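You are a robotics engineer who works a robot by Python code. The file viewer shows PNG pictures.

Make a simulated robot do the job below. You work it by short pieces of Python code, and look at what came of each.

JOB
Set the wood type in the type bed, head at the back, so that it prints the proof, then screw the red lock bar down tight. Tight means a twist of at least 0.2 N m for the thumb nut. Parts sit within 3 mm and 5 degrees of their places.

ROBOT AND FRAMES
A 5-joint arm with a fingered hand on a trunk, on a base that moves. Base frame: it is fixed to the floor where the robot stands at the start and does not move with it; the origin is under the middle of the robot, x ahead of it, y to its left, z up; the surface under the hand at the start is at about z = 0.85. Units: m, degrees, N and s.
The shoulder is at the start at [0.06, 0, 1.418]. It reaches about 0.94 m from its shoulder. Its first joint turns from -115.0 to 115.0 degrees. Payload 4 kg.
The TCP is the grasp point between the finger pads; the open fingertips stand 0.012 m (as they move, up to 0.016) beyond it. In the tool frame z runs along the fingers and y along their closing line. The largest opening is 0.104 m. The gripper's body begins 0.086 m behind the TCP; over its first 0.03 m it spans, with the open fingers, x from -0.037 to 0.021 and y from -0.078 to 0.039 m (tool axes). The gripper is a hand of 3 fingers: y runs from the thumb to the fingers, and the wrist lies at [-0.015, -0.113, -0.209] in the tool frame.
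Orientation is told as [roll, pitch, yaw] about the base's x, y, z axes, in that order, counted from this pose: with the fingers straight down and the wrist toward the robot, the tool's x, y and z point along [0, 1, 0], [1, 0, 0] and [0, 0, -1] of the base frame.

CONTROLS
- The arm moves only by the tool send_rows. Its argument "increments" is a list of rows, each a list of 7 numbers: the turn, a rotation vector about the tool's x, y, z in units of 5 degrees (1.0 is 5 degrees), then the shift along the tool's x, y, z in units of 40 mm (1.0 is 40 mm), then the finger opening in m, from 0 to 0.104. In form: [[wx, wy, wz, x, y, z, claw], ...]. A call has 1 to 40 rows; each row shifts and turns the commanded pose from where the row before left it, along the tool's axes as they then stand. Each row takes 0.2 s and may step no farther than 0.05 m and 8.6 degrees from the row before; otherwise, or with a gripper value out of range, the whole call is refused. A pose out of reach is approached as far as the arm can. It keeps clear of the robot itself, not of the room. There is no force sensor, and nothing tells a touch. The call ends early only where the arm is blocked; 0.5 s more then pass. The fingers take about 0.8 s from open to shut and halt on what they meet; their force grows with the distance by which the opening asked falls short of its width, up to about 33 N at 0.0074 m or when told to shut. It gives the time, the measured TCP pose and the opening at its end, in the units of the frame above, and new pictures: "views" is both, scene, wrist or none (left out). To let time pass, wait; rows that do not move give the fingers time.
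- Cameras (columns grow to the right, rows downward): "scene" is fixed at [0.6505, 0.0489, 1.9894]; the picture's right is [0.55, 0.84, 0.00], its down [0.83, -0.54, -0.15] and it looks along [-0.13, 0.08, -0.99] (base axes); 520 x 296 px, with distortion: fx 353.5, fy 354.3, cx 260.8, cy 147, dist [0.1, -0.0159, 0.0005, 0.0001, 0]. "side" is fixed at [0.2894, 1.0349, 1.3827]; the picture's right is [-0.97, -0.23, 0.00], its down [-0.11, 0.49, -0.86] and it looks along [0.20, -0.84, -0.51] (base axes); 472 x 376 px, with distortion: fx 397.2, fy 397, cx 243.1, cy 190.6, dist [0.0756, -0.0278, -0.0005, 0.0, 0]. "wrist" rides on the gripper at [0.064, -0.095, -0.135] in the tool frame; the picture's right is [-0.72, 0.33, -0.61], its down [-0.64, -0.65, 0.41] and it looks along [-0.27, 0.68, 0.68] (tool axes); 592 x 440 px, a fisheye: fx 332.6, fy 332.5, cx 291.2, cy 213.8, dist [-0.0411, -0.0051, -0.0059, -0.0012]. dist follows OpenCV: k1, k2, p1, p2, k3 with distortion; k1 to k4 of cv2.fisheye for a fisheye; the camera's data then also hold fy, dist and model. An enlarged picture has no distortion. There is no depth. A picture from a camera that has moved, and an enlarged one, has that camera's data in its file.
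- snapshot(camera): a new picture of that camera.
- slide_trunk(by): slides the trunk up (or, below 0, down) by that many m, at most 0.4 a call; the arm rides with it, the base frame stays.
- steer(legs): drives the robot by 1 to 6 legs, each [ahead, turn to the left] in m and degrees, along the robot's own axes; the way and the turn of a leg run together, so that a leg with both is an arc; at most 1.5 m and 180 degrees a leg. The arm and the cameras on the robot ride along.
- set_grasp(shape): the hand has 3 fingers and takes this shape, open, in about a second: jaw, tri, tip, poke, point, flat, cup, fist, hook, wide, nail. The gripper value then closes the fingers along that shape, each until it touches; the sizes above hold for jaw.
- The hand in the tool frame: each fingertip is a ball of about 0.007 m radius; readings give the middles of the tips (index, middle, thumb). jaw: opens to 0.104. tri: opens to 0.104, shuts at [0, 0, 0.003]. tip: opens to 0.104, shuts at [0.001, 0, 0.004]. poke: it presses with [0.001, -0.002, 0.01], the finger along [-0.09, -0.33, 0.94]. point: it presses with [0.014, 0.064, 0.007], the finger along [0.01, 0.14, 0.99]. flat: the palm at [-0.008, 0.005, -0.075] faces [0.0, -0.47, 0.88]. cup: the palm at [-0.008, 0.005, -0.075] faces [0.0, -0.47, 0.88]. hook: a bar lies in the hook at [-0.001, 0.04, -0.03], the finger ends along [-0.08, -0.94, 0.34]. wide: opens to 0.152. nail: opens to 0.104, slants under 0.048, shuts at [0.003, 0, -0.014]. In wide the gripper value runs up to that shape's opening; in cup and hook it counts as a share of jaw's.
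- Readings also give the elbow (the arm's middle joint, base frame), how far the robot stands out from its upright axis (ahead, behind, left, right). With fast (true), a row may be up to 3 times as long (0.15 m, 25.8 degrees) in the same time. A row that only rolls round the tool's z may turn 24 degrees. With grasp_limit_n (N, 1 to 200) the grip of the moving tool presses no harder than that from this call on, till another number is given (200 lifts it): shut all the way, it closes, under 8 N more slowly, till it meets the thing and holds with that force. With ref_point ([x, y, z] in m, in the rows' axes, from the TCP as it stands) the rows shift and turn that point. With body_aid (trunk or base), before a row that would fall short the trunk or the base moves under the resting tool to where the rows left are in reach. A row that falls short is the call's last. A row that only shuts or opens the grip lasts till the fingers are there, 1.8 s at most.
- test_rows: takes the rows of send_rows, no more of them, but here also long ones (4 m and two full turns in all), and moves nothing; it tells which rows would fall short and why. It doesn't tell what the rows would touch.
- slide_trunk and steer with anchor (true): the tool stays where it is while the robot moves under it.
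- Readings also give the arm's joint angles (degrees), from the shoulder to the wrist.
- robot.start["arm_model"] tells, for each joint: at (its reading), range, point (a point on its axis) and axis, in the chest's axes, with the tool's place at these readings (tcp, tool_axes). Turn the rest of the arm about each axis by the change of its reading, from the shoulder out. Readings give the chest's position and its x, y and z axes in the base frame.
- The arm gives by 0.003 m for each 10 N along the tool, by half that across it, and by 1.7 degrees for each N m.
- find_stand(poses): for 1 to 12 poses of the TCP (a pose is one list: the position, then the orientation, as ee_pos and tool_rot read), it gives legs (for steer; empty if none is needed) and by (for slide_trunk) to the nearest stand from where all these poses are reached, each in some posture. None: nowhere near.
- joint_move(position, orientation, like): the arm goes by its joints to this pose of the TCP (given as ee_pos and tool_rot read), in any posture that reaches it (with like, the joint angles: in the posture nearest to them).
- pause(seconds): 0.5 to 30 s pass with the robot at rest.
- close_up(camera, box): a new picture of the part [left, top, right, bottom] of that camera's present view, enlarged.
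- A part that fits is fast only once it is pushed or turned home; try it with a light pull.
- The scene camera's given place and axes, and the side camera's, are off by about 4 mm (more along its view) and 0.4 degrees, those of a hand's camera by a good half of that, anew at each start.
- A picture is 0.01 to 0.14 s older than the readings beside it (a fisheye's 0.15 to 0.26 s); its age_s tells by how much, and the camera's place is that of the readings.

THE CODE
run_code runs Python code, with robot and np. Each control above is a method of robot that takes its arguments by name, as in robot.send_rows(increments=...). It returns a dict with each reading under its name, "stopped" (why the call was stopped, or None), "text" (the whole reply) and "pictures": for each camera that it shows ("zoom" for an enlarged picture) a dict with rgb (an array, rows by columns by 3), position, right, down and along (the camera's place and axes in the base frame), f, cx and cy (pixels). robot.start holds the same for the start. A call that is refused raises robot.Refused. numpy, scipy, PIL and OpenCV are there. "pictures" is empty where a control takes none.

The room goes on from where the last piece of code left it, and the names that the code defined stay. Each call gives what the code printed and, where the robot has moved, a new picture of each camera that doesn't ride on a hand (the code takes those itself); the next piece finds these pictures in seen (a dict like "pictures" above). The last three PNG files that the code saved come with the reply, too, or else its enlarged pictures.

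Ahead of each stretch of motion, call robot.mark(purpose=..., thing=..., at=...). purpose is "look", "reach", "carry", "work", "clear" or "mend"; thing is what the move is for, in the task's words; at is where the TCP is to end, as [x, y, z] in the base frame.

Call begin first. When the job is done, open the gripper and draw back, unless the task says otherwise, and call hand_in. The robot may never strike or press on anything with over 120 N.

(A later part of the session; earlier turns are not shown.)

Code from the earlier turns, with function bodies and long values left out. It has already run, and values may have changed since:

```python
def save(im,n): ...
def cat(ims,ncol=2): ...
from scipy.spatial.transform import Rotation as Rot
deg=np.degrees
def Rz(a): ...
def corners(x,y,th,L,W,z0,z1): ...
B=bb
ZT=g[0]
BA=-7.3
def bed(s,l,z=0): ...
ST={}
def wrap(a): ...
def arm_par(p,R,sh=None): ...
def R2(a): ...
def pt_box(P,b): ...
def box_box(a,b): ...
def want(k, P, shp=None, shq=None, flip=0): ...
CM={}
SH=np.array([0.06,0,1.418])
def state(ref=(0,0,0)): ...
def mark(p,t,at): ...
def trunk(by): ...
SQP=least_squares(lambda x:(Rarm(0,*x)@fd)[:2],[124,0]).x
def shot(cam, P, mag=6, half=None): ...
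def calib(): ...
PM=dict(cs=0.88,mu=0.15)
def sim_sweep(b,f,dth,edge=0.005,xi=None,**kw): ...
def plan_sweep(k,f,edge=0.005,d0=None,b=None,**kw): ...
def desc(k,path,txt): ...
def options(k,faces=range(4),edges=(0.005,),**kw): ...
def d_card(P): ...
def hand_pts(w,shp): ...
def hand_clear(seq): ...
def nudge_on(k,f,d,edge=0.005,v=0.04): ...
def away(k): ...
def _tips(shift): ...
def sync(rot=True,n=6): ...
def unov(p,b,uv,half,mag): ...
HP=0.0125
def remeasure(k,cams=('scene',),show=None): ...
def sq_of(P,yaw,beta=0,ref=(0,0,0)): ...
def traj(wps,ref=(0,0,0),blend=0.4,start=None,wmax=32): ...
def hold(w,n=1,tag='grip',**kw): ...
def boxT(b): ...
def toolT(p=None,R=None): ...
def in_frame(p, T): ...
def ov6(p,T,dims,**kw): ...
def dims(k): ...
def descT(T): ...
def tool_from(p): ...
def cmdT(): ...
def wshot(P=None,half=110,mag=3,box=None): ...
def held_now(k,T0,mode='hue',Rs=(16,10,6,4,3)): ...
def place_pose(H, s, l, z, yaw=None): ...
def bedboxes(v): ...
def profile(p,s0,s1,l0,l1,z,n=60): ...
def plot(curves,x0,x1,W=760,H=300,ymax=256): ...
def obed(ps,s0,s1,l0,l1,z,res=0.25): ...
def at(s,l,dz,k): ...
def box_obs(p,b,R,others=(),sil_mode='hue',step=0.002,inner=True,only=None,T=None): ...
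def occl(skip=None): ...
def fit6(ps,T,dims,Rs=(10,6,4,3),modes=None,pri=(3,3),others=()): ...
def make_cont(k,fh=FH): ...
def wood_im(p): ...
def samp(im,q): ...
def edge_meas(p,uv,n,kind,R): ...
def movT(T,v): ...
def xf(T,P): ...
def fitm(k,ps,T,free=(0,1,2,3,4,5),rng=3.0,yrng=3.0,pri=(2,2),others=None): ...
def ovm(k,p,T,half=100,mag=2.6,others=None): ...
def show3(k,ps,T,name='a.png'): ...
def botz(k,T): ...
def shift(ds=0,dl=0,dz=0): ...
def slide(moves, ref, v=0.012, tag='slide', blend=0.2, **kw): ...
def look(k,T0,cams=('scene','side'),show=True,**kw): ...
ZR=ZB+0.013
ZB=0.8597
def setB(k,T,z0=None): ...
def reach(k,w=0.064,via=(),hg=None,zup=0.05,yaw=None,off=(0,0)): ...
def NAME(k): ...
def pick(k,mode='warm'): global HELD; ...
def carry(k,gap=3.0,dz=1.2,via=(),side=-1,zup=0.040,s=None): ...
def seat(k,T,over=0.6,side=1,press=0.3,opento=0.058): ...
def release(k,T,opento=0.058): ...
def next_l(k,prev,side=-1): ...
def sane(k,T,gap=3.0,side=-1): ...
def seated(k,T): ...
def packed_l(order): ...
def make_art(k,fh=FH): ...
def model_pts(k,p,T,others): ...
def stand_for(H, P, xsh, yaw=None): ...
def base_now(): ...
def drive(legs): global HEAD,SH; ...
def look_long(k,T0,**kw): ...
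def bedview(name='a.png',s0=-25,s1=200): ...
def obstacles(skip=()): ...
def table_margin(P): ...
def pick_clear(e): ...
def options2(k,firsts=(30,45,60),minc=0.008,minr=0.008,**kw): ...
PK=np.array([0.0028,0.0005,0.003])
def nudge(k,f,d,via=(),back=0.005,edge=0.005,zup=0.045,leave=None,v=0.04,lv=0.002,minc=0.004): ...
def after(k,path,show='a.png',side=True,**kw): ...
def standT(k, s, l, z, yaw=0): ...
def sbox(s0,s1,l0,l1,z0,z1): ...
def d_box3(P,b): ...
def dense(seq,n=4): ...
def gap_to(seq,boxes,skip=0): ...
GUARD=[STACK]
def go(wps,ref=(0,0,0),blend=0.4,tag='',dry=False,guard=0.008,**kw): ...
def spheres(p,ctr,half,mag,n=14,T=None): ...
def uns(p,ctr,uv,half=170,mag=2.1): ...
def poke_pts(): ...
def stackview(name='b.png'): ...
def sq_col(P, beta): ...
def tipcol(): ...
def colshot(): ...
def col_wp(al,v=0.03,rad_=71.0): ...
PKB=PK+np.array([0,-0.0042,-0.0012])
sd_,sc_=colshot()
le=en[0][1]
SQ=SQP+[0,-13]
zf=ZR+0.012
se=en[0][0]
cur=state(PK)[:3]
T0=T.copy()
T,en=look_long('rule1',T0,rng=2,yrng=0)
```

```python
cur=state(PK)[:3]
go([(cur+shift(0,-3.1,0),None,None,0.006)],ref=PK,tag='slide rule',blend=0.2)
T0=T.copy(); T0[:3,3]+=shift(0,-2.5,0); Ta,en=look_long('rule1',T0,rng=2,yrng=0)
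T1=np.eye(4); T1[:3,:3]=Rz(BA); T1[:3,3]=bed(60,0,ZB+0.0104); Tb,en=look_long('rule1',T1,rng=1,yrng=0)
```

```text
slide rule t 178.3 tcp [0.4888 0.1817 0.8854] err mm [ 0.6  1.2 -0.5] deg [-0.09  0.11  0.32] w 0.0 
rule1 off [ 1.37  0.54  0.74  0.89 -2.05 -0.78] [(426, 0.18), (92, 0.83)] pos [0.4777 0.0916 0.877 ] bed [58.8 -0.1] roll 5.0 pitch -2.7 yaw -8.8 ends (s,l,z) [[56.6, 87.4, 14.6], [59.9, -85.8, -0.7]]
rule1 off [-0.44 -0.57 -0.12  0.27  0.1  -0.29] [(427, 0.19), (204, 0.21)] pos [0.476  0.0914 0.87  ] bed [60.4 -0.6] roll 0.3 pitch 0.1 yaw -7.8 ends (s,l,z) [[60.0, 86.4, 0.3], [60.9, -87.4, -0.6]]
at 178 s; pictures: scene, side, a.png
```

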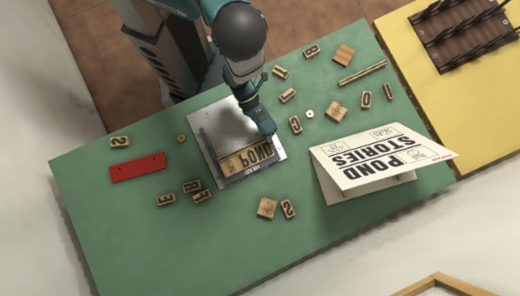

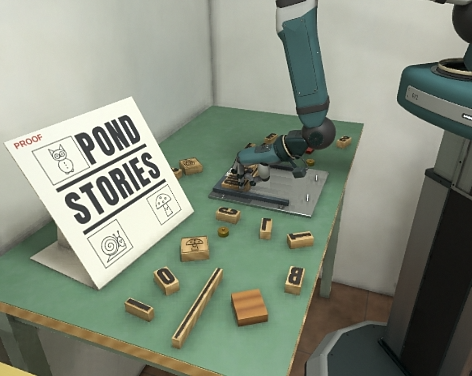

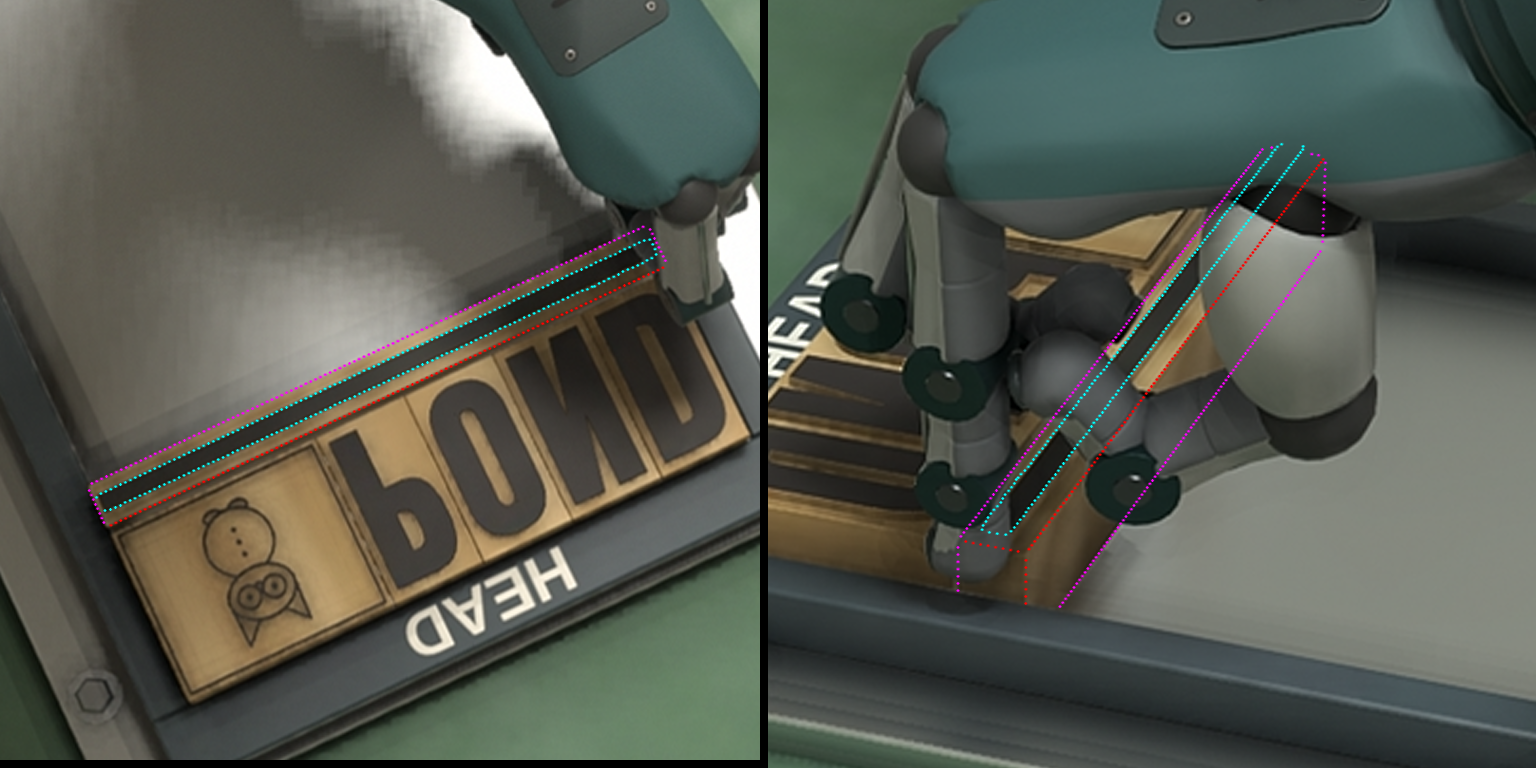

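```python
setB('rule1',Tb)
for k,l in (('D',72.2),('N',44.3),('O1',16.9),('P',-10.6),('owl',-55.6)): B[k][:2]=bed(26,l)[:2]; B[k][2]=BA
cur=state(PK)[:3]; mark('clear','rule',cur+[0,0,0.045])
go([(cur+shift(0,6,2),None,None,0.03)],ref=PK,tag='off',blend=0.2)
trunk(0.045); sync(rot=False); SH[2]=ST['sh'][2]
PM.update(cs=0.98,mu=0.2); RB=0.0064
remeasure('S1'); print(wrap(want('S1',B['S1'][:2])-B['S1'][2]))
path=nudge('O2',1,60,via=[(0.50,0.36)],zup=0.055); after('O2',path)
options('O2',(0,1,3))
```

```text
off t 179.3 tcp [0.4888 0.1868 0.8882] err mm [-0.2  0.3  0.3] deg [-0.    0.21  0.27] w 0.0 
trunk t 180.5 tcp [0.4881 0.1877 0.9346] err mm [-0.9  1.2  1.7] deg [-0.    0.21  0.27] w 0.0 
sync mm [-0.36  0.72  0.7 ] deg [0. 0. 0.]
S1 [ 0.7108  0.111  -8.6278] moved [-1.3  0.8  0. ] res 0.08 81
-0.9148630587243929
to O2 t 183.9 tcp [0.5571 0.5524 0.8663] err mm [-1.   1.2 -0.2] deg [ 0.39 -0.07  0.15] w 0.0 
O2 nudge t 186.4 tcp [0.5154 0.4996 0.867 ] err mm [-1.3  1.3  0.5] deg [ 0.13 -0.2   0.28] w 0.0 
O2 plan [ 0.543  0.489 18.067] seen [ 0.5442  0.4897 16.3263] fixed [(153, 0.21), (155, 0.15)] wrist yaw 20.2 [(26, 0.5)] | to turn 24.9 room (np.float64(0.03040303153440976), 'rule2') ball [-24.4  19.9]
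O2 face 0 edge 5 turn 25 end [0.519 0.481] clear 17 mush room 19 mush finger [0.573 0.507] [0.537 0.509]
O2 face 1 edge 5 turn 23 end [0.548 0.476] clear 1 mush room 4 mush finger [0.518 0.503] [0.519 0.478]
O2 face 3 edge 5 turn 26 end [0.539 0.505] clear 23 mush room 33 mush finger [0.57  0.476] [0.568 0.505]
at 186 s; pictures: scene, side, a.png
```

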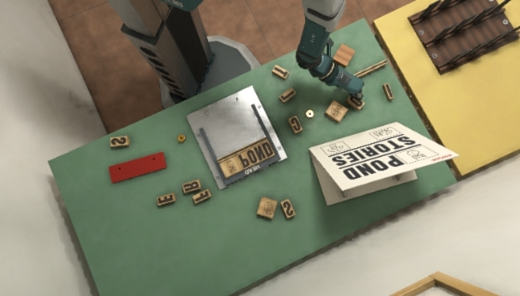

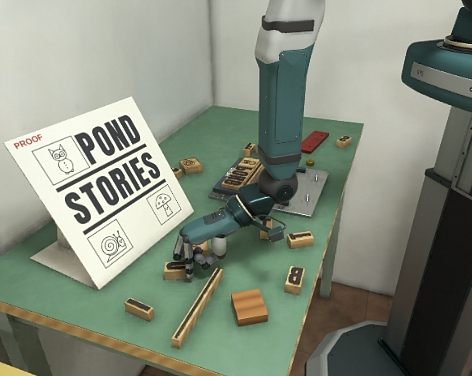

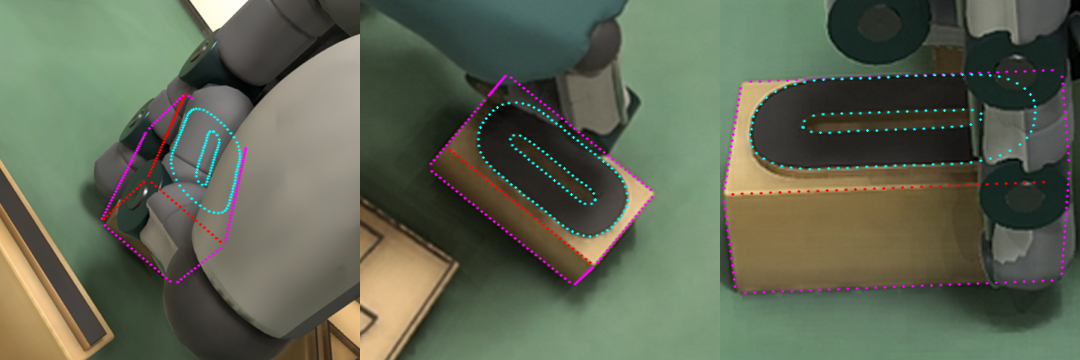

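```python
import inspect
r=robot.snapshot(camera='scene'); r2=robot.snapshot(camera='side')
from PIL import Image
a=r['pictures']['scene']['rgb']; b_=r2['pictures']['side']['rgb']
Image.fromarray(a).resize((1040,592),Image.LANCZOS).save('a.png'); Image.fromarray(b_).resize((944,752),Image.LANCZOS).save('b.png')
print(state(PK))
options('O2')
options('I'); options('T'); options('S2'); options('R'); options('E')
```

```text
[5.16636626e-01 5.01712272e-01 8.64088981e-01 1.23500966e+02
 6.19411843e+00 1.04000000e-01]
O2 face 0 edge 5 turn 25 end [0.519 0.481] clear 17 mush room 19 mush finger [0.573 0.507] [0.537 0.509]
O2 face 1 edge 5 turn 23 end [0.548 0.476] clear 1 mush room 4 mush finger [0.518 0.503] [0.519 0.478]
O2 face 2 edge 5 turn 24 end [0.569 0.497] clear 10 mush room 16 mush finger [0.516 0.472] [0.55 0.47]
O2 face 3 edge 5 turn 26 end [0.539 0.505] clear 23 mush room 33 mush finger [0.57  0.476] [0.568 0.505]
I face 0 edge 5 turn 62 end [0.472 0.59 ] clear -6 rule2 room 1 rule2 finger [0.606 0.592] [0.493 0.615]
I face 1 edge 5 turn 54 end [0.575 0.569] clear 38 O2 room 34 O2 finger [0.557 0.617] [0.55  0.566]
I face 2 edge 5 turn 52 end [0.662 0.598] clear 20 edge room 35 card finger [0.542 0.605] [0.638 0.577]
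I face 3 edge 5 turn 59 end [0.573 0.629] clear -1 edge room 51 rule2 finger [0.591 0.58 ] [0.597 0.634]
T face 0 edge 5 turn 15 end [0.309 0.334] clear 8 edge room 48 L finger [0.349 0.361] [0.328 0.361]
T face 1 edge 5 turn 13 end [0.327 0.333] clear 21 edge room 30 L finger [0.296 0.348] [0.298 0.334]
T face 2 edge 5 turn 14 end [0.338 0.346] clear 21 edge room 31 L finger [0.298 0.319] [0.319 0.319]
T face 3 edge 5 turn 16 end [0.32  0.349] clear 18 edge room 47 L finger [0.351 0.332] [0.348 0.349]
S2 face 0 edge 5 turn 73 end [ 0.239 -0.15 ] clear 1 edge room 48 bar finger [ 0.231 -0.256] [ 0.269 -0.166]
S2 face 1 edge 5 turn 64 end [ 0.2  -0.22] clear -28 edge room 68 bar finger [ 0.265 -0.213] [ 0.203 -0.191]
S2 face 2 edge 5 turn 65 end [ 0.232 -0.289] clear 8 edge room 32 bar finger [ 0.245 -0.19 ] [ 0.205 -0.269]
S2 face 3 edge 5 turn 73 end [ 0.28  -0.224] clear -3 bar room -13 bar finger [ 0.211 -0.233] [ 0.282 -0.253]
R face 0 edge 5 turn -111 end [ 0.397 -0.154] clear -13 bar room -1 bar finger [ 0.503 -0.078] [ 0.417 -0.181]
R face 1 edge 5 turn -103 end [ 0.515 -0.153] clear -18 F room 26 E finger [ 0.472 -0.081] [ 0.544 -0.147]
R face 2 edge 5 turn -92 end [ 0.554 -0.053] clear -10 plate room -2 plate finger [ 0.467 -0.135] [ 0.527 -0.034]
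R face 3 edge 5 turn -99 end [ 0.454 -0.062] clear 13 plate room 16 plate finger [ 0.498 -0.133] [ 0.427 -0.071]
E face 0 edge 5 turn -125 end [ 0.366 -0.237] clear -23 bar room -31 bar finger [ 0.492 -0.165] [ 0.38  -0.267]
E face 1 edge 5 turn -115 end [ 0.501 -0.246] clear 28 R room 80 R finger [ 0.465 -0.168] [ 0.529 -0.247]
E face 2 edge 5 turn -104 end [ 0.565 -0.139] clear -12 F room -10 F finger [ 0.459 -0.223] [ 0.541 -0.116]
E face 3 edge 5 turn -111 end [ 0.449 -0.144] clear 11 R room 28 R finger [ 0.487 -0.219] [ 0.421 -0.145]
at 186 s; pictures: a.png, b.png
```

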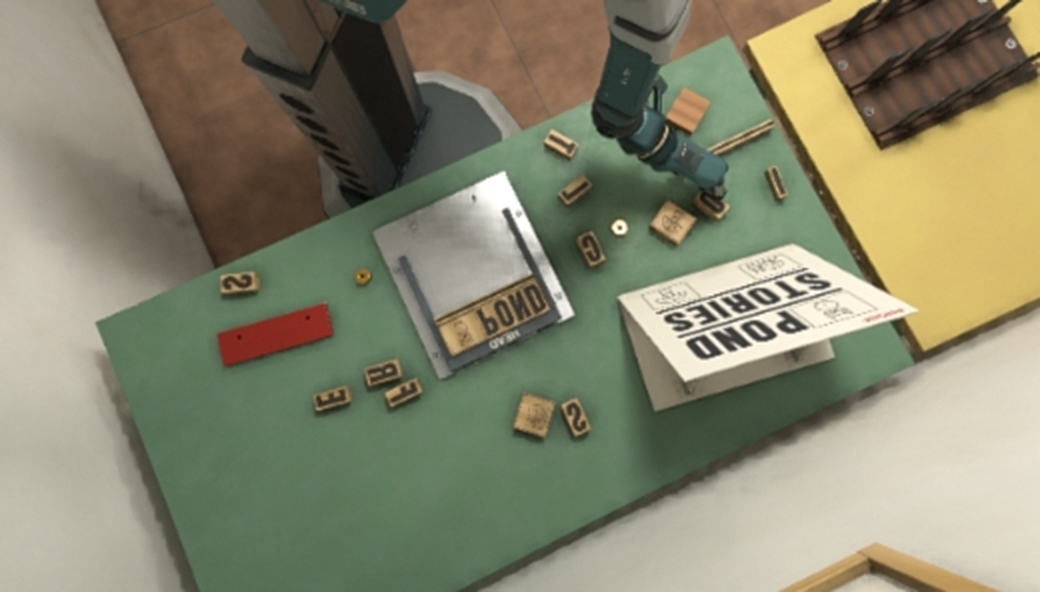

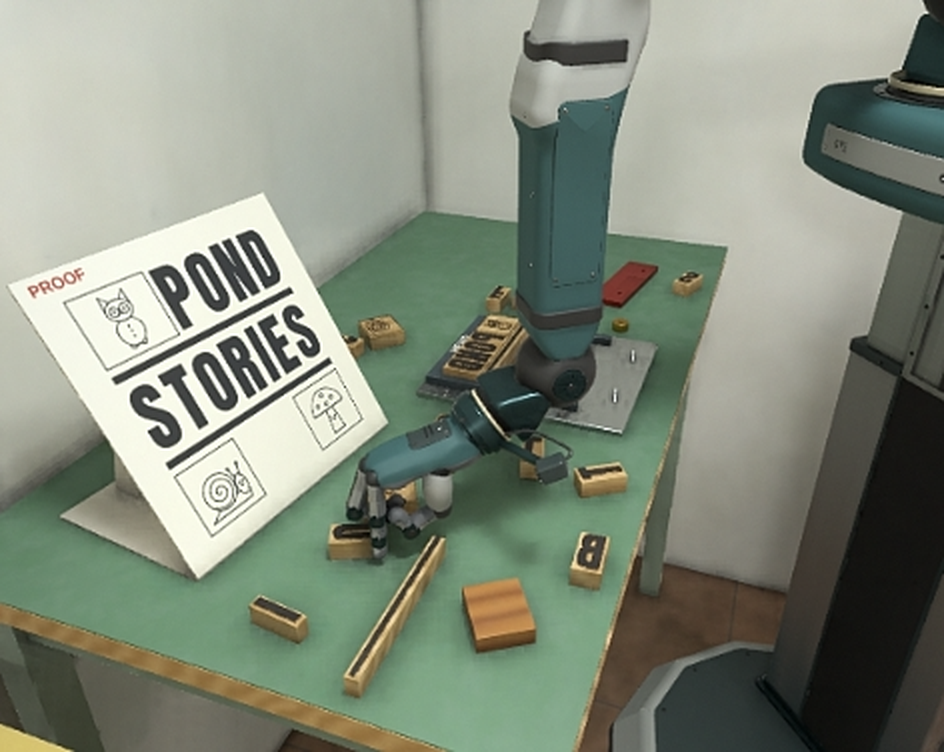

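```python
PM['cs']=1.03
path,d=plan_sweep('O2',0); print(d)
path=nudge('O2',0,d+1,leave=away('O2'))
PM['cs']=0.98
rem=after('O2',path)
```

```text
25.49210275615434
to O2 t 188.7 tcp [0.5765 0.5067 0.8678] err mm [-1.1  1.6  1.3] deg [ 0.17 -0.08  0.24] w 0.0 
O2 nudge t 190.7 tcp [0.5323 0.505  0.8673] err mm [-0.5  0.1  0.8] deg [ 0.21 -0.16  0.15] w 0.0 
O2 plan [ 0.515  0.48  42.818] seen [ 0.5155  0.4801 43.5222] fixed [(170, 0.26), (118, 0.45)] wrist yaw 43.2 [(138, 0.16)] | to turn -1.7 room (np.float64(0.018230831867485735), 'mush') ball [30.8  8.4]
at 191 s; pictures: scene, side, a.png
```

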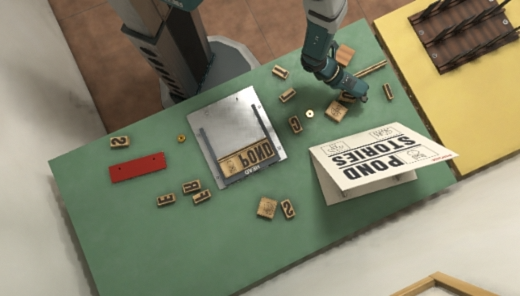

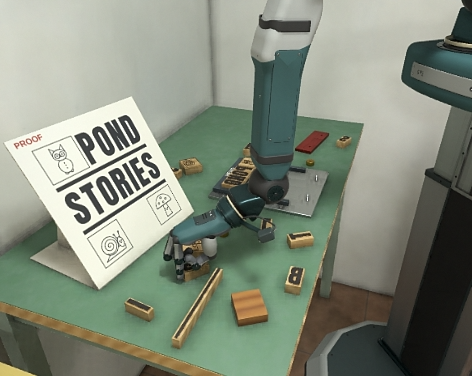

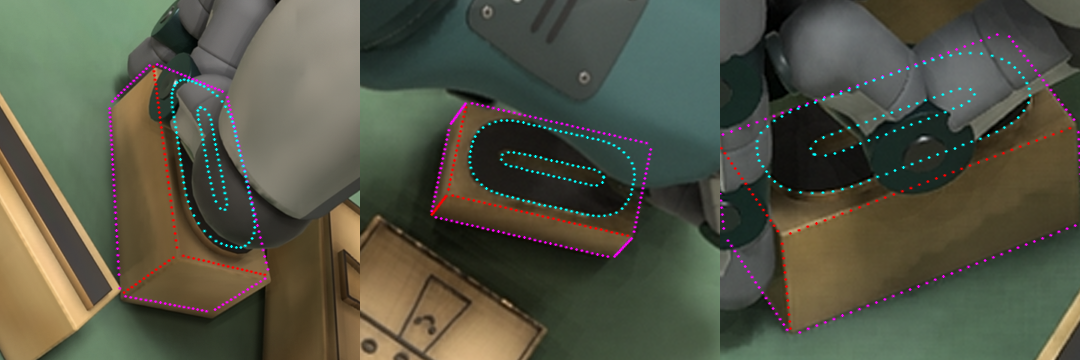

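```python
path,d=plan_sweep('I',1); desc('I',path,''); print(d)
path=nudge('I',1,d+2,leave=away('O2'),lv=0.004)
rem=after('I',path)
```

```text
I  turn 54 end [0.575 0.569] clear 44 edge room 37 O2 finger [0.557 0.617] [0.55  0.566]
54.387961609054884
to I t 193.0 tcp [0.5581 0.6198 0.867 ] err mm [-1.   1.6  0.5] deg [0.07 0.12 0.08] w 0.0 
I nudge t 195.2 tcp [0.5499 0.5618 0.8673] err mm [-1.   0.5  0.8] deg [ 0.01 -0.15  0.27] w 0.0 
I plan [ 0.575  0.569 41.413] seen [ 0.5766  0.5681 36.4998] fixed [(166, 0.2), (116, 0.29)] wrist yaw 36.0 [(54, 0.23)] | to turn 2.7 room (np.float64(0.03764019866338549), 'O2') ball [-24.1  13. ]
at 195 s; pictures: scene, side, a.png
```

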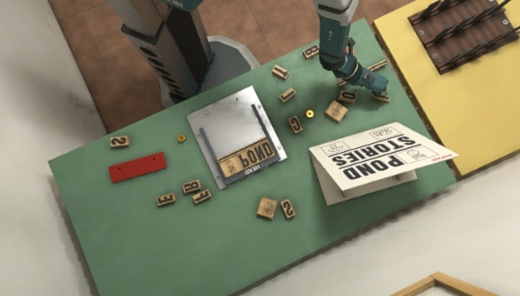

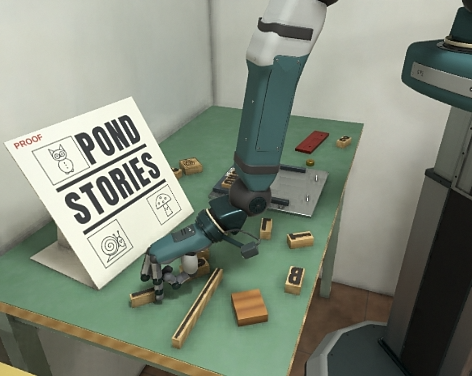

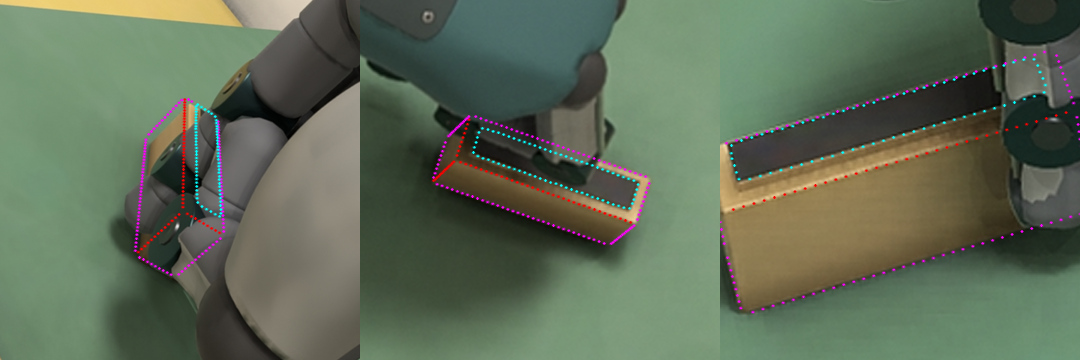

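```python
path,d=plan_sweep('T',3); desc('T',path,''); print(d)
path=nudge('T',3,d+2,leave=away('I'),lv=0.003)
rem=after('T',path)
```

```text
T  turn 16 end [0.32  0.349] clear 18 edge room 47 L finger [0.351 0.332] [0.348 0.349]
16.33727775564546
to T t 198.6 tcp [0.3519 0.3239 0.8663] err mm [-0.6 -0.5 -0.2] deg [ 0.2  -0.3   0.11] w 0.0 
T nudge t 199.8 tcp [0.3462 0.3469 0.8672] err mm [-0.9 -1.   0.7] deg [ 0.07 -0.12  0.1 ] w 0.0 
T plan [ 0.319  0.35  44.567] seen [ 0.3183  0.3502 44.6313] fixed [(1, 1.61), (231, 0.32)] wrist yaw 43.9 [(246, 0.2)] | to turn -1.7 room (np.float64(0.05032441685935228), 'L') ball [ 19.2 -20.4]
at 200 s; pictures: scene, side, a.png
```

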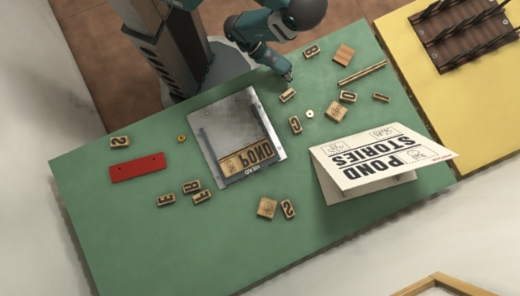

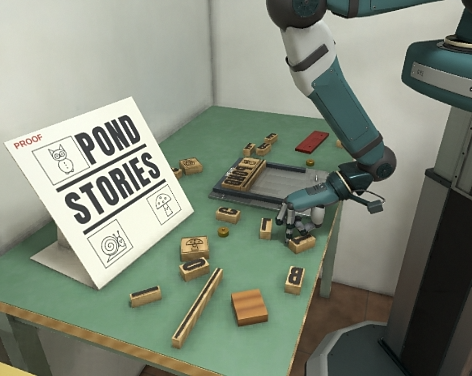

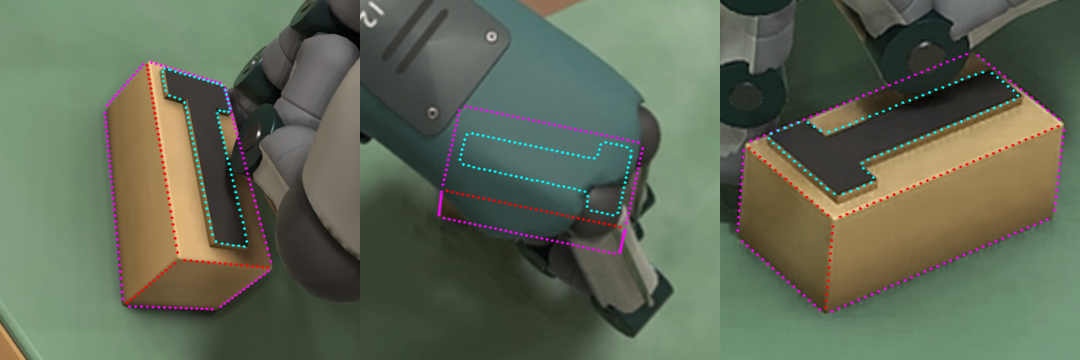

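```python
remeasure('S2',show='a.png')
options2('S2',firsts=(25,30,35,40,45,50),minc=0.004,minr=0.006)
for a in (30,35,40,45):
    p1=sim_sweep(B['S2'],3,a); desc('S2',p1,'first %d'%a)
    for f2 in (0,2,3):
        p2,d=plan_sweep('S2',f2,b=p1[-1][0]); desc('S2',p2,'   then face %d'%f2)
```

```text
S2 [   0.2378   -0.2232 -116.4368] moved [ 0.  0. -0.] res 0.18 101
S2 faces 0(35) 2 hop 67 card 478 turn 71 end [ 0.261 -0.225] clear 16 bar room 6 bar finger [ 0.231 -0.256] [ 0.232 -0.208]
S2 faces 0(40) 2 hop 67 card 471 turn 72 end [ 0.261 -0.215] clear 17 edge room 9 bar finger [ 0.231 -0.256] [ 0.232 -0.198]
S2 faces 0(40) 3 hop 31 card 443 turn 75 end [ 0.271 -0.176] clear 17 edge room 9 bar finger [ 0.231 -0.256] [ 0.273 -0.205]
S2 faces 0(45) 2 hop 67 card 465 turn 72 end [ 0.26  -0.205] clear 17 edge room 12 bar finger [ 0.231 -0.256] [ 0.231 -0.188]
S2 faces 0(45) 3 hop 31 card 442 turn 75 end [ 0.267 -0.171] clear 17 edge room 14 bar finger [ 0.231 -0.256] [ 0.27 -0.2 ]
S2 faces 0(50) 2 hop 67 card 460 turn 73 end [ 0.259 -0.195] clear 17 edge room 16 bar finger [ 0.231 -0.256] [ 0.23  -0.178]
S2 faces 0(50) 3 hop 31 card 442 turn 75 end [ 0.263 -0.166] clear 17 edge room 20 bar finger [ 0.231 -0.256] [ 0.266 -0.195]
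S2 faces 1(25) 3 hop 58 card 474 turn 71 end [ 0.251 -0.212] clear 7 edge room 19 bar finger [ 0.265 -0.213] [ 0.252 -0.241]
S2 faces 2(25) 3 hop 55 card 493 turn 69 end [ 0.253 -0.243] clear 14 edge room 9 bar finger [ 0.245 -0.19 ] [ 0.253 -0.272]
S2 faces 2(30) 3 hop 55 card 498 turn 69 end [ 0.249 -0.248] clear 12 edge room 12 bar finger [ 0.245 -0.19 ] [ 0.248 -0.277]
S2 faces 2(35) 3 hop 55 card 504 turn 68 end [ 0.245 -0.253] clear 10 edge room 14 bar finger [ 0.245 -0.19 ] [ 0.244 -0.282]
S2 faces 2(40) 3 hop 55 card 509 turn 67 end [ 0.241 -0.258] clear 9 edge room 16 bar finger [ 0.245 -0.19 ] [ 0.24  -0.287]
S2 faces 2(45) 3 hop 55 card 515 turn 67 end [ 0.238 -0.264] clear 8 edge room 18 bar finger [ 0.245 -0.19 ] [ 0.237 -0.293]
S2 faces 2(50) 3 hop 55 card 520 turn 66 end [ 0.236 -0.27 ] clear 8 edge room 21 bar finger [ 0.245 -0.19 ] [ 0.234 -0.299]
S2 faces 3(25) 0 hop 31 card 461 turn 72 end [ 0.243 -0.182] clear 9 edge room 35 bar finger [ 0.211 -0.233] [ 0.272 -0.199]
S2 faces 3(30) 0 hop 31 card 463 turn 71 end [ 0.245 -0.188] clear 12 edge room 32 bar finger [ 0.211 -0.233] [ 0.274 -0.205]
S2 faces 3(30) 1 hop 58 card 498 turn 68 end [ 0.232 -0.235] clear 6 edge room 32 bar finger [ 0.211 -0.233] [ 0.234 -0.206]
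S2 faces 3(35) 0 hop 31 card 465 turn 71 end [ 0.248 -0.194] clear 15 edge room 28 bar finger [ 0.211 -0.233] [ 0.277 -0.211]
S2 faces 3(35) 1 hop 58 card 496 turn 68 end [ 0.238 -0.235] clear 11 edge room 26 bar finger [ 0.211 -0.233] [ 0.239 -0.206]
S2 faces 3(40) 0 hop 31 card 467 turn 71 end [ 0.251 -0.199] clear 13 bar room 23 bar finger [ 0.211 -0.233] [ 0.28  -0.216]
S2 faces 3(40) 1 hop 58 card 493 turn 69 end [ 0.244 -0.236] clear 17 edge room 20 bar finger [ 0.211 -0.233] [ 0.245 -0.207]
S2 faces 3(45) 0 hop 31 card 468 turn 72 end [ 0.254 -0.204] clear 8 bar room 18 bar finger [ 0.211 -0.233] [ 0.283 -0.221]
S2 faces 3(45) 1 hop 58 card 490 turn 69 end [ 0.25  -0.235] clear 15 bar room 14 bar finger [ 0.211 -0.233] [ 0.25  -0.206]
S2 faces 3(50) 1 hop 58 card 486 turn 70 end [ 0.256 -0.234] clear 10 bar room 9 bar finger [ 0.211 -0.233] [ 0.256 -0.205]
S2 first 30 turn 30 end [ 0.255 -0.23 ] clear 17 edge room 30 bar finger [ 0.211 -0.233] [ 0.236 -0.252]
S2    then face 0 turn 41 end [ 0.245 -0.188] clear 12 edge room 32 bar finger [ 0.265 -0.262] [ 0.274 -0.205]
S2    then face 2 turn 39 end [ 0.263 -0.27 ] clear 0 bar room -5 bar finger [ 0.244 -0.198] [ 0.235 -0.252]
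S2    then face 3 turn 43 end [ 0.28  -0.224] clear -3 bar room -13 bar finger [ 0.236 -0.252] [ 0.282 -0.253]
S2 first 35 turn 35 end [ 0.258 -0.231] clear 17 edge room 24 bar finger [ 0.211 -0.233] [ 0.241 -0.254]
S2    then face 0 turn 36 end [ 0.248 -0.194] clear 15 edge room 28 bar finger [ 0.271 -0.261] [ 0.277 -0.211]
S2    then face 2 turn 35 end [ 0.267 -0.266] clear -2 bar room -10 bar finger [ 0.245 -0.2  ] [ 0.239 -0.248]
S2    then face 3 turn 38 end [ 0.28  -0.224] clear -3 bar room -13 bar finger [ 0.241 -0.254] [ 0.282 -0.253]
S2 first 40 turn 40 end [ 0.261 -0.231] clear 17 edge room 18 bar finger [ 0.211 -0.233] [ 0.246 -0.256]
S2    then face 0 turn 31 end [ 0.251 -0.199] clear 13 bar room 23 bar finger [ 0.277 -0.26 ] [ 0.28  -0.216]
S2    then face 2 turn 30 end [ 0.271 -0.261] clear -4 bar room -13 bar finger [ 0.245 -0.201] [ 0.242 -0.244]
S2    then face 3 turn 33 end [ 0.28  -0.224] clear -3 bar room -13 bar finger [ 0.246 -0.256] [ 0.282 -0.253]
S2 first 45 turn 45 end [ 0.264 -0.23 ] clear 14 bar room 13 bar finger [ 0.211 -0.233] [ 0.252 -0.257]
S2    then face 0 turn 27 end [ 0.254 -0.204] clear 8 bar room 18 bar finger [ 0.283 -0.258] [ 0.283 -0.221]
S2    then face 2 turn 26 end [ 0.274 -0.256] clear -6 bar room -15 bar finger [ 0.246 -0.202] [ 0.245 -0.239]
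S2    then face 3 turn 28 end [ 0.28  -0.224] clear -3 bar room -13 bar finger [ 0.252 -0.257] [ 0.282 -0.253]
at 200 s; pictures: a.png
```

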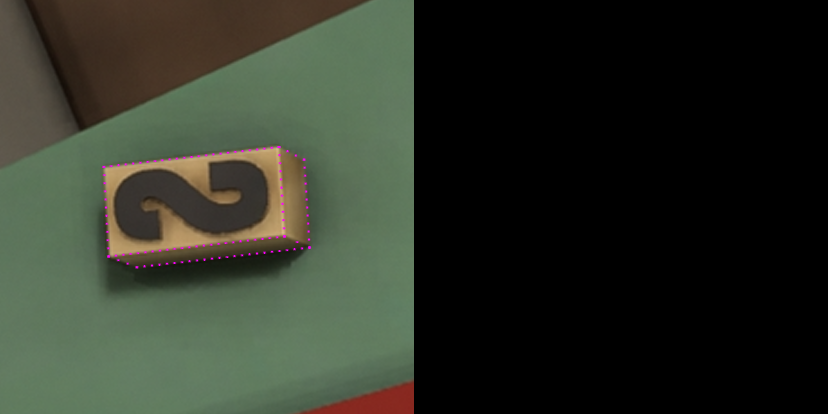

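```python
path=nudge('S2',3,42,leave=away('T'),lv=0.003,via=[(0.385,0.17),(0.34,-0.05)])
rem=after('S2',path,side=False)
options('S2')
```

```text
to S2 t 204.9 tcp [ 0.2053 -0.2309  0.8659] err mm [ 2.5 -0.7 -0.6] deg [0.34 0.14 0.36] w 0.0 
S2 nudge t 207.0 tcp [ 0.2465 -0.2569  0.8658] err mm [ 1.2 -1.3 -0.7] deg [0.4  0.28 0.04] w 0.0 
S2 plan [  0.262  -0.23  -74.437] seen [  0.2616  -0.228  -75.3003] fixed [(262, 0.21)] wrist yaw -75.4 [(231, 0.3)] | to turn 29.9 room (np.float64(0.017569545378633252), 'bar') ball [ 24.8 -19.7]
S2 face 0 edge 5 turn 30 end [ 0.251 -0.198] clear 13 bar room 23 bar finger [ 0.278 -0.257] [ 0.28  -0.214]
S2 face 1 edge 5 turn 28 end [ 0.245 -0.233] clear 18 edge room 19 bar finger [ 0.276 -0.203] [ 0.246 -0.204]
S2 face 2 edge 5 turn 29 end [ 0.271 -0.258] clear -4 bar room -13 bar finger [ 0.245 -0.199] [ 0.243 -0.24 ]
S2 face 3 edge 5 turn 32 end [ 0.28  -0.221] clear -2 bar room -12 bar finger [ 0.248 -0.253] [ 0.282 -0.25 ]
at 207 s; pictures: scene, side, a.png
```

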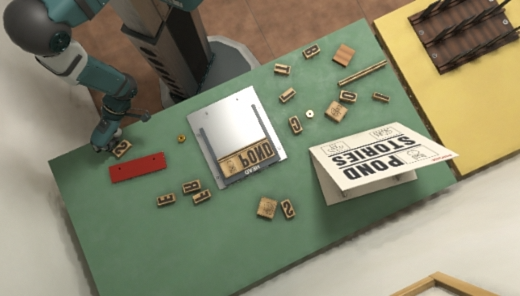

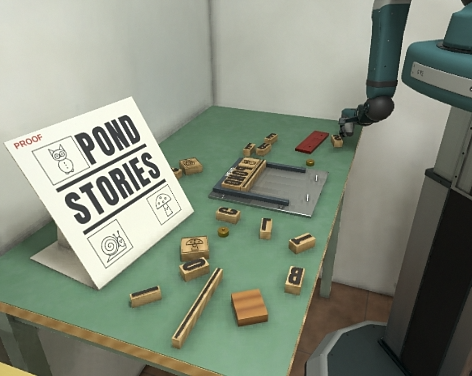

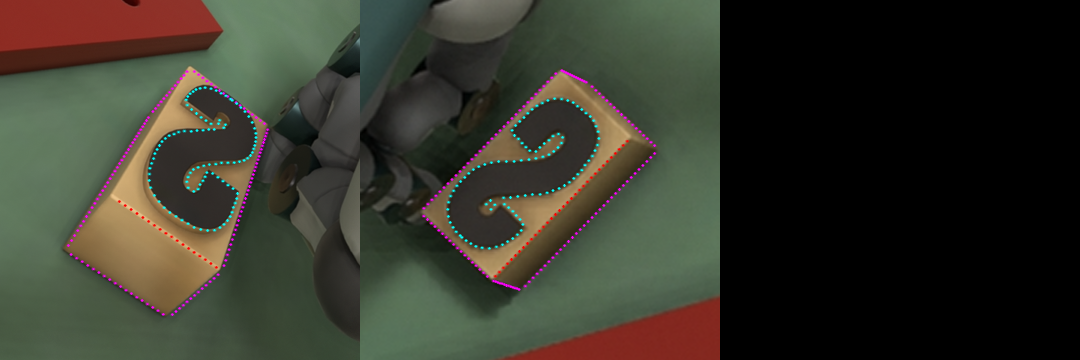

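```python
path,d=plan_sweep('S2',1)
path=nudge('S2',1,d+0.5,leave=away('S2'),lv=0.002,zup=0.04)
rem=after('S2',path,side=False)
remeasure('E'); remeasure('R'); options('E'); options('R')
```

```text
to S2 t 209.5 tcp [ 0.2777 -0.2011  0.8662] err mm [ 0.6  0.1 -0.3] deg [0.24 0.37 0.13] w 0.0 
S2 nudge t 211.1 tcp [ 0.243  -0.2046  0.8665] err mm [ 1.1 -0.7  0. ] deg [0.35 0.08 0.16] w 0.0 
S2 plan [  0.245  -0.233 -46.878] seen [  0.2442  -0.2348 -46.6348] fixed [(134, 0.24)] wrist yaw -47.9 [(67, 0.09)] | to turn -0.9 room (np.float64(0.0195624954905811), 'bar') ball [-21.1  21.6]
E [ 0.4756 -0.1939 72.3144] moved [-0.1 -0.   0. ] res 0.13 97
R [ 0.4852 -0.1066 72.6642] moved [-0.1  0.  -0.1] res 0.17 81
E face 0 edge 5 turn -125 end [ 0.366 -0.237] clear -23 bar room -31 bar finger [ 0.492 -0.165] [ 0.38  -0.267]
E face 1 edge 5 turn -115 end [ 0.501 -0.246] clear 28 R room 80 R finger [ 0.465 -0.168] [ 0.529 -0.247]
E face 2 edge 5 turn -104 end [ 0.565 -0.139] clear -12 F room -10 F finger [ 0.459 -0.223] [ 0.541 -0.116]
E face 3 edge 5 turn -111 end [ 0.449 -0.144] clear 11 R room 28 R finger [ 0.487 -0.219] [ 0.421 -0.145]
R face 0 edge 5 turn -111 end [ 0.397 -0.154] clear -13 bar room -1 bar finger [ 0.503 -0.078] [ 0.417 -0.181]
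R face 1 edge 5 turn -103 end [ 0.515 -0.153] clear -18 F room 26 E finger [ 0.472 -0.081] [ 0.544 -0.146]
R face 2 edge 5 turn -92 end [ 0.554 -0.053] clear -10 plate room -2 plate finger [ 0.467 -0.135] [ 0.527 -0.034]
R face 3 edge 5 turn -99 end [ 0.454 -0.062] clear 13 plate room 16 plate finger [ 0.498 -0.133] [ 0.427 -0.071]
at 211 s; pictures: scene, side, a.png
```

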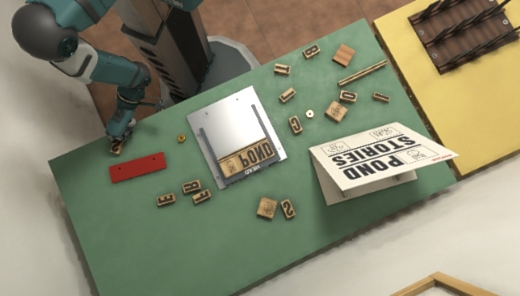

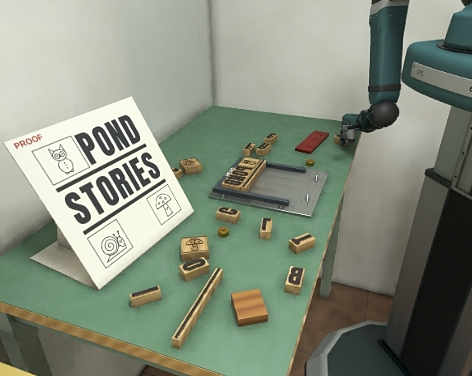

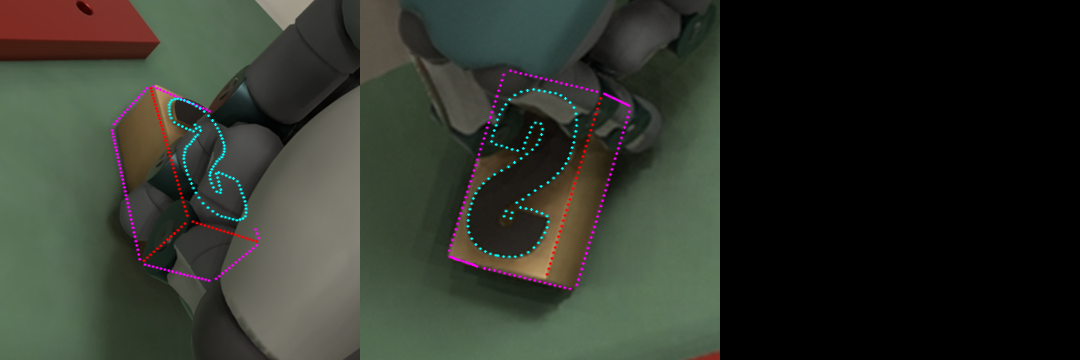

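```python
path=nudge('E',1,-60,leave=away('S2'),lv=0.003)
rem=after('E',path,side=False)
```

```text
to E t 213.8 tcp [ 0.4609 -0.1674  0.8665] err mm [4.3 0.4 0. ] deg [0.29 0.21 0.17] w 0.0 
E nudge t 216.1 tcp [ 0.5189 -0.1934  0.8663] err mm [ 2.3 -0.4 -0.2] deg [0.41 0.09 0.01] w 0.0 
E plan [ 0.503 -0.214 12.314] seen [ 0.4902 -0.2183 -8.7813] wrist [(0, 0)] wrist yaw -8.8 [(10, 0.67)] | to turn -32.9 room (np.float64(0.07586052786840619), 'bar') ball [26.6 30.2]
at 216 s; pictures: scene, side, a.png
```

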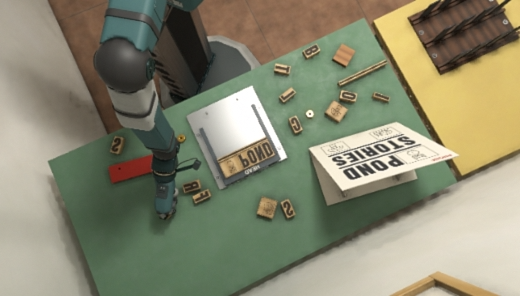

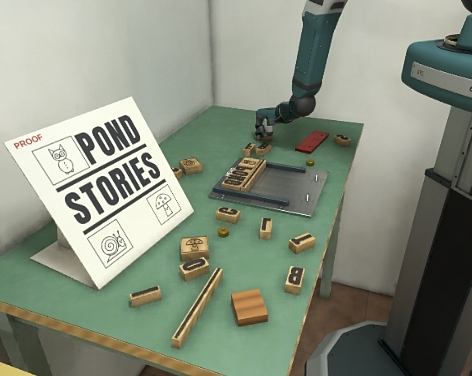

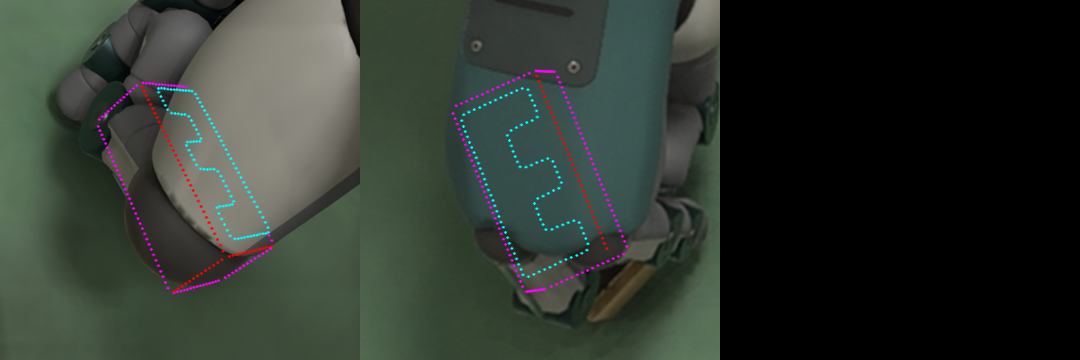

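```python
g=path[-1][0].copy(); B['E']=g.copy(); ctr=corners(*g).mean(0)
ps=[wshot(ctr),shot('scene',ctr),shot('side',ctr)]
T=boxT(g)
save(cat([ovm('E',p,T,*((240,1.0) if p.get('cam')=='wrist' else (90,2.6)),others=[]) for p in ps],3),'a.png')
```

```text
at 216 s; pictures: a.png
```

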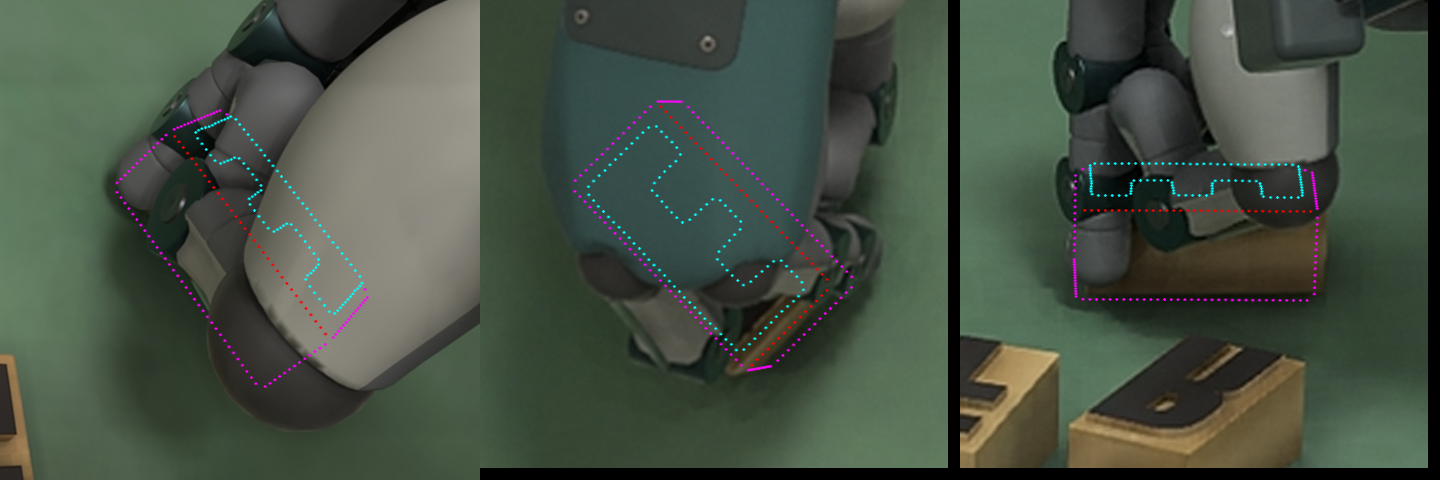

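```python
T0=boxT(g); T0[:3,3]+=[-0.002,-0.002,0]
Tf,v_,e=fitm('E',ps[1:],T0,free=(0,1,5),rng=2,yrng=3,pri=(3,3),others=[]); print(v_,e,Tf[:3,3],deg(np.arctan2(Tf[1,0],Tf[0,0])))
save(cat([ovm('E',p,Tf,90,3.2,others=[]) for p in ps[1:]],2),'a.png')
tipw=ST['p']+ST['R']@ST['tips'][0]; print(tipw,state(PK)[:3], (tipw[:2]-Tf[:2,3])@Tf[:2,:2]*1000)
```

```text
[ 0.31539985 -2.11728552  0.          0.          0.          1.72085312] [(37, 0.1), (25, 0.22)] [ 0.501902   -0.21821851  0.86201152] 14.035203708571684
[ 0.52107868 -0.19244765  0.86404027] [ 0.5197858  -0.19191659  0.86408898] [24.85410089 20.35082326]
at 216 s; pictures: a.png
```

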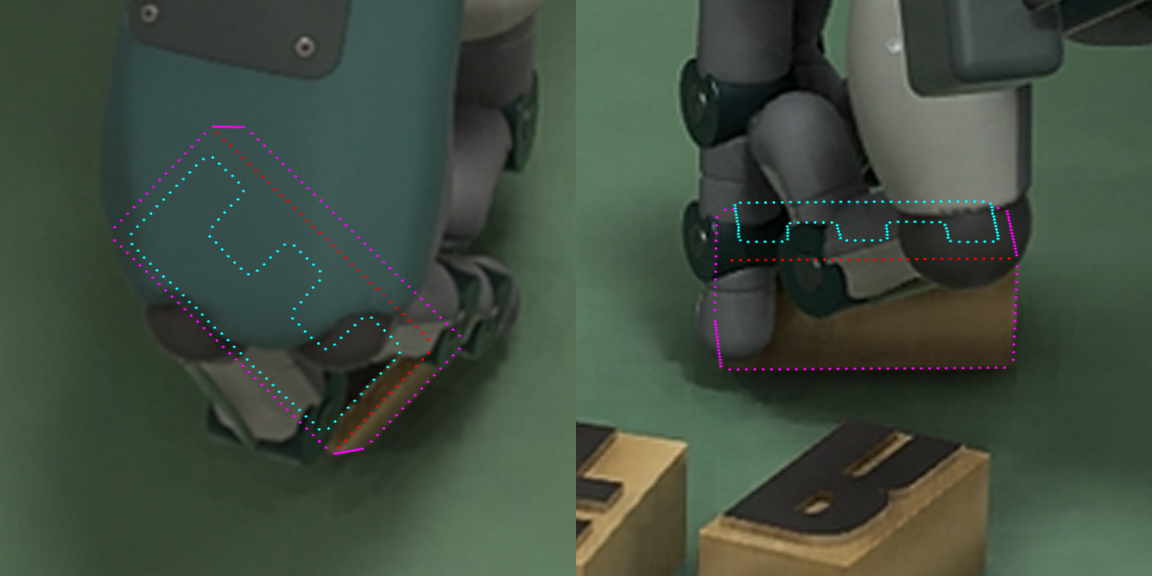

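```python
setB('E',Tf,ZT); B['E'][:2]+=R2(B['E'][2])@[0,0.0007]
p_,d=plan_sweep('E',1); print(d); desc('E',p_,'')
path=nudge_on('E',1,d-1.5,edge=0.0055)
g=path[-1][0].copy()
rem=after('E',path,side=True)
```

```text
-57.154245531897075
E  turn -57 end [ 0.5  -0.25] clear 59 R room 85 R finger [ 0.518 -0.195] [ 0.528 -0.251]
E nudge t 218.4 tcp [ 0.5253 -0.2534  0.8637] err mm [ 1.9  0.3 -2.8] deg [0.16 0.22 0.12] w 0.0 
E plan [  0.499  -0.251 -44.619] seen [  0.4951  -0.2509 -42.2735] fixed [(31, 0.35), (81, 0.19)] wrist yaw -41.1 [(89, 0.3)] | to turn -1.2 room (np.float64(0.08687299611819602), 'R') ball [25.1 20.5]
at 218 s; pictures: scene, side, a.png
```

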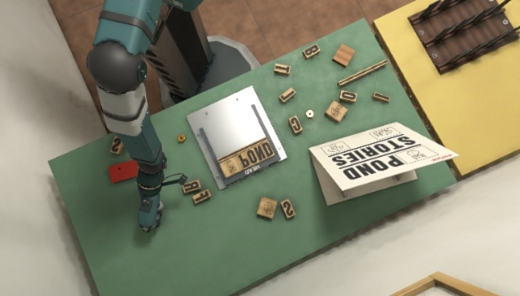

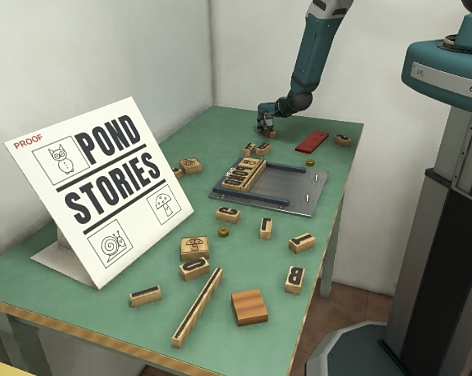

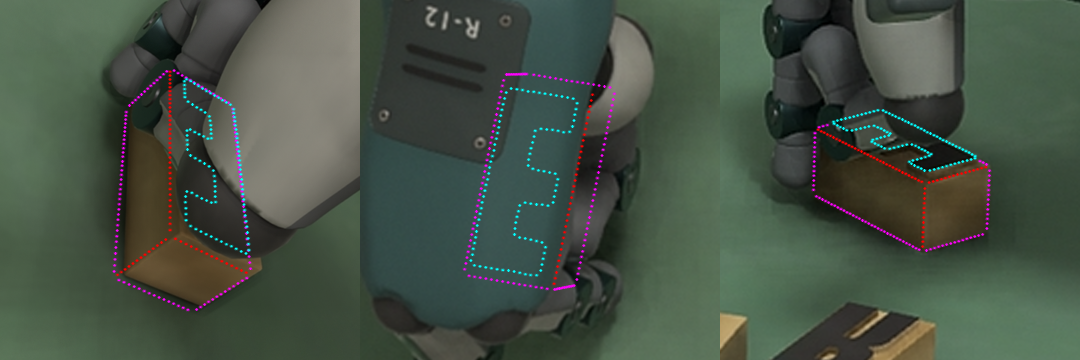

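```python
for t in ST['tips']: 
    q=ST['p']+ST['R']@t; print(np.round(t,4), ((q-state(PK)[:3])@Rz(arm_par(CM['p'],CM['R'])[0])*1000).round(1), round((q[2]-ZT)*1000,1))
print(PK,SQP,HP)
path,d=plan_sweep('R',3); desc('R',path,'')
Fb=B['F']
print([round(1000*box_box(b,Fb),1) for b,fp in path[::8]])
print([round(1000*(pt_box(fp,Fb)[0]),1) for b,fp in path[::8]])
```

```text
[0.002  0.     0.0026] [ 0.4  0.8 -2.7] 9.8
[-0.0091 -0.0031 -0.0471] [-19.6 -13.2  42.1] 54.6
[ 0.0057 -0.0037 -0.0407] [-17.2   2.   37.2] 49.7
[0.0028 0.0005 0.003 ] [123.50097843   6.19411843] 0.0125
R  turn -99 end [ 0.454 -0.062] clear 13 plate room 16 plate finger [ 0.498 -0.133] [ 0.427 -0.071]
[np.float64(12.9), np.float64(15.2), np.float64(18.0), np.float64(21.2), np.float64(24.6), np.float64(28.3), np.float64(32.1), np.float64(35.9), np.float64(39.5), np.float64(40.1), np.float64(38.8)]
[np.float64(20.2), np.float64(29.5), np.float64(38.8), np.float64(47.8), np.float64(56.6), np.float64(65.0), np.float64(73.0), np.float64(80.2), np.float64(86.1), np.float64(90.4), np.float64(93.1)]
at 218 s; pictures: none, as the robot has not moved
```

```python
path=nudge('R',3,-52,leave=away('E'),lv=0.003,back=0.004)
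rem=after('R',path,side=True)
```

```text
to R t 220.7 tcp [ 0.4994 -0.1346  0.8652] err mm [ 0.6  0.5 -1.3] deg [-0.07  0.29  0.29] w 0.0 
R nudge t 223.1 tcp [ 0.4434 -0.1178  0.8664] err mm [ 0.5 -0.4 -0.1] deg [-0.06  0.3   0.29] w 0.0 
R plan [ 0.459 -0.09  20.664] seen [ 0.4603 -0.0894 22.0485] fixed [(242, 0.23), (253, 0.29)] wrist yaw 22.0 [(224, 0.23)] | to turn -50.1 room (np.float64(0.019234651222665267), 'F') ball [-24.  -19.9]
at 223 s; pictures: scene, side, a.png
```

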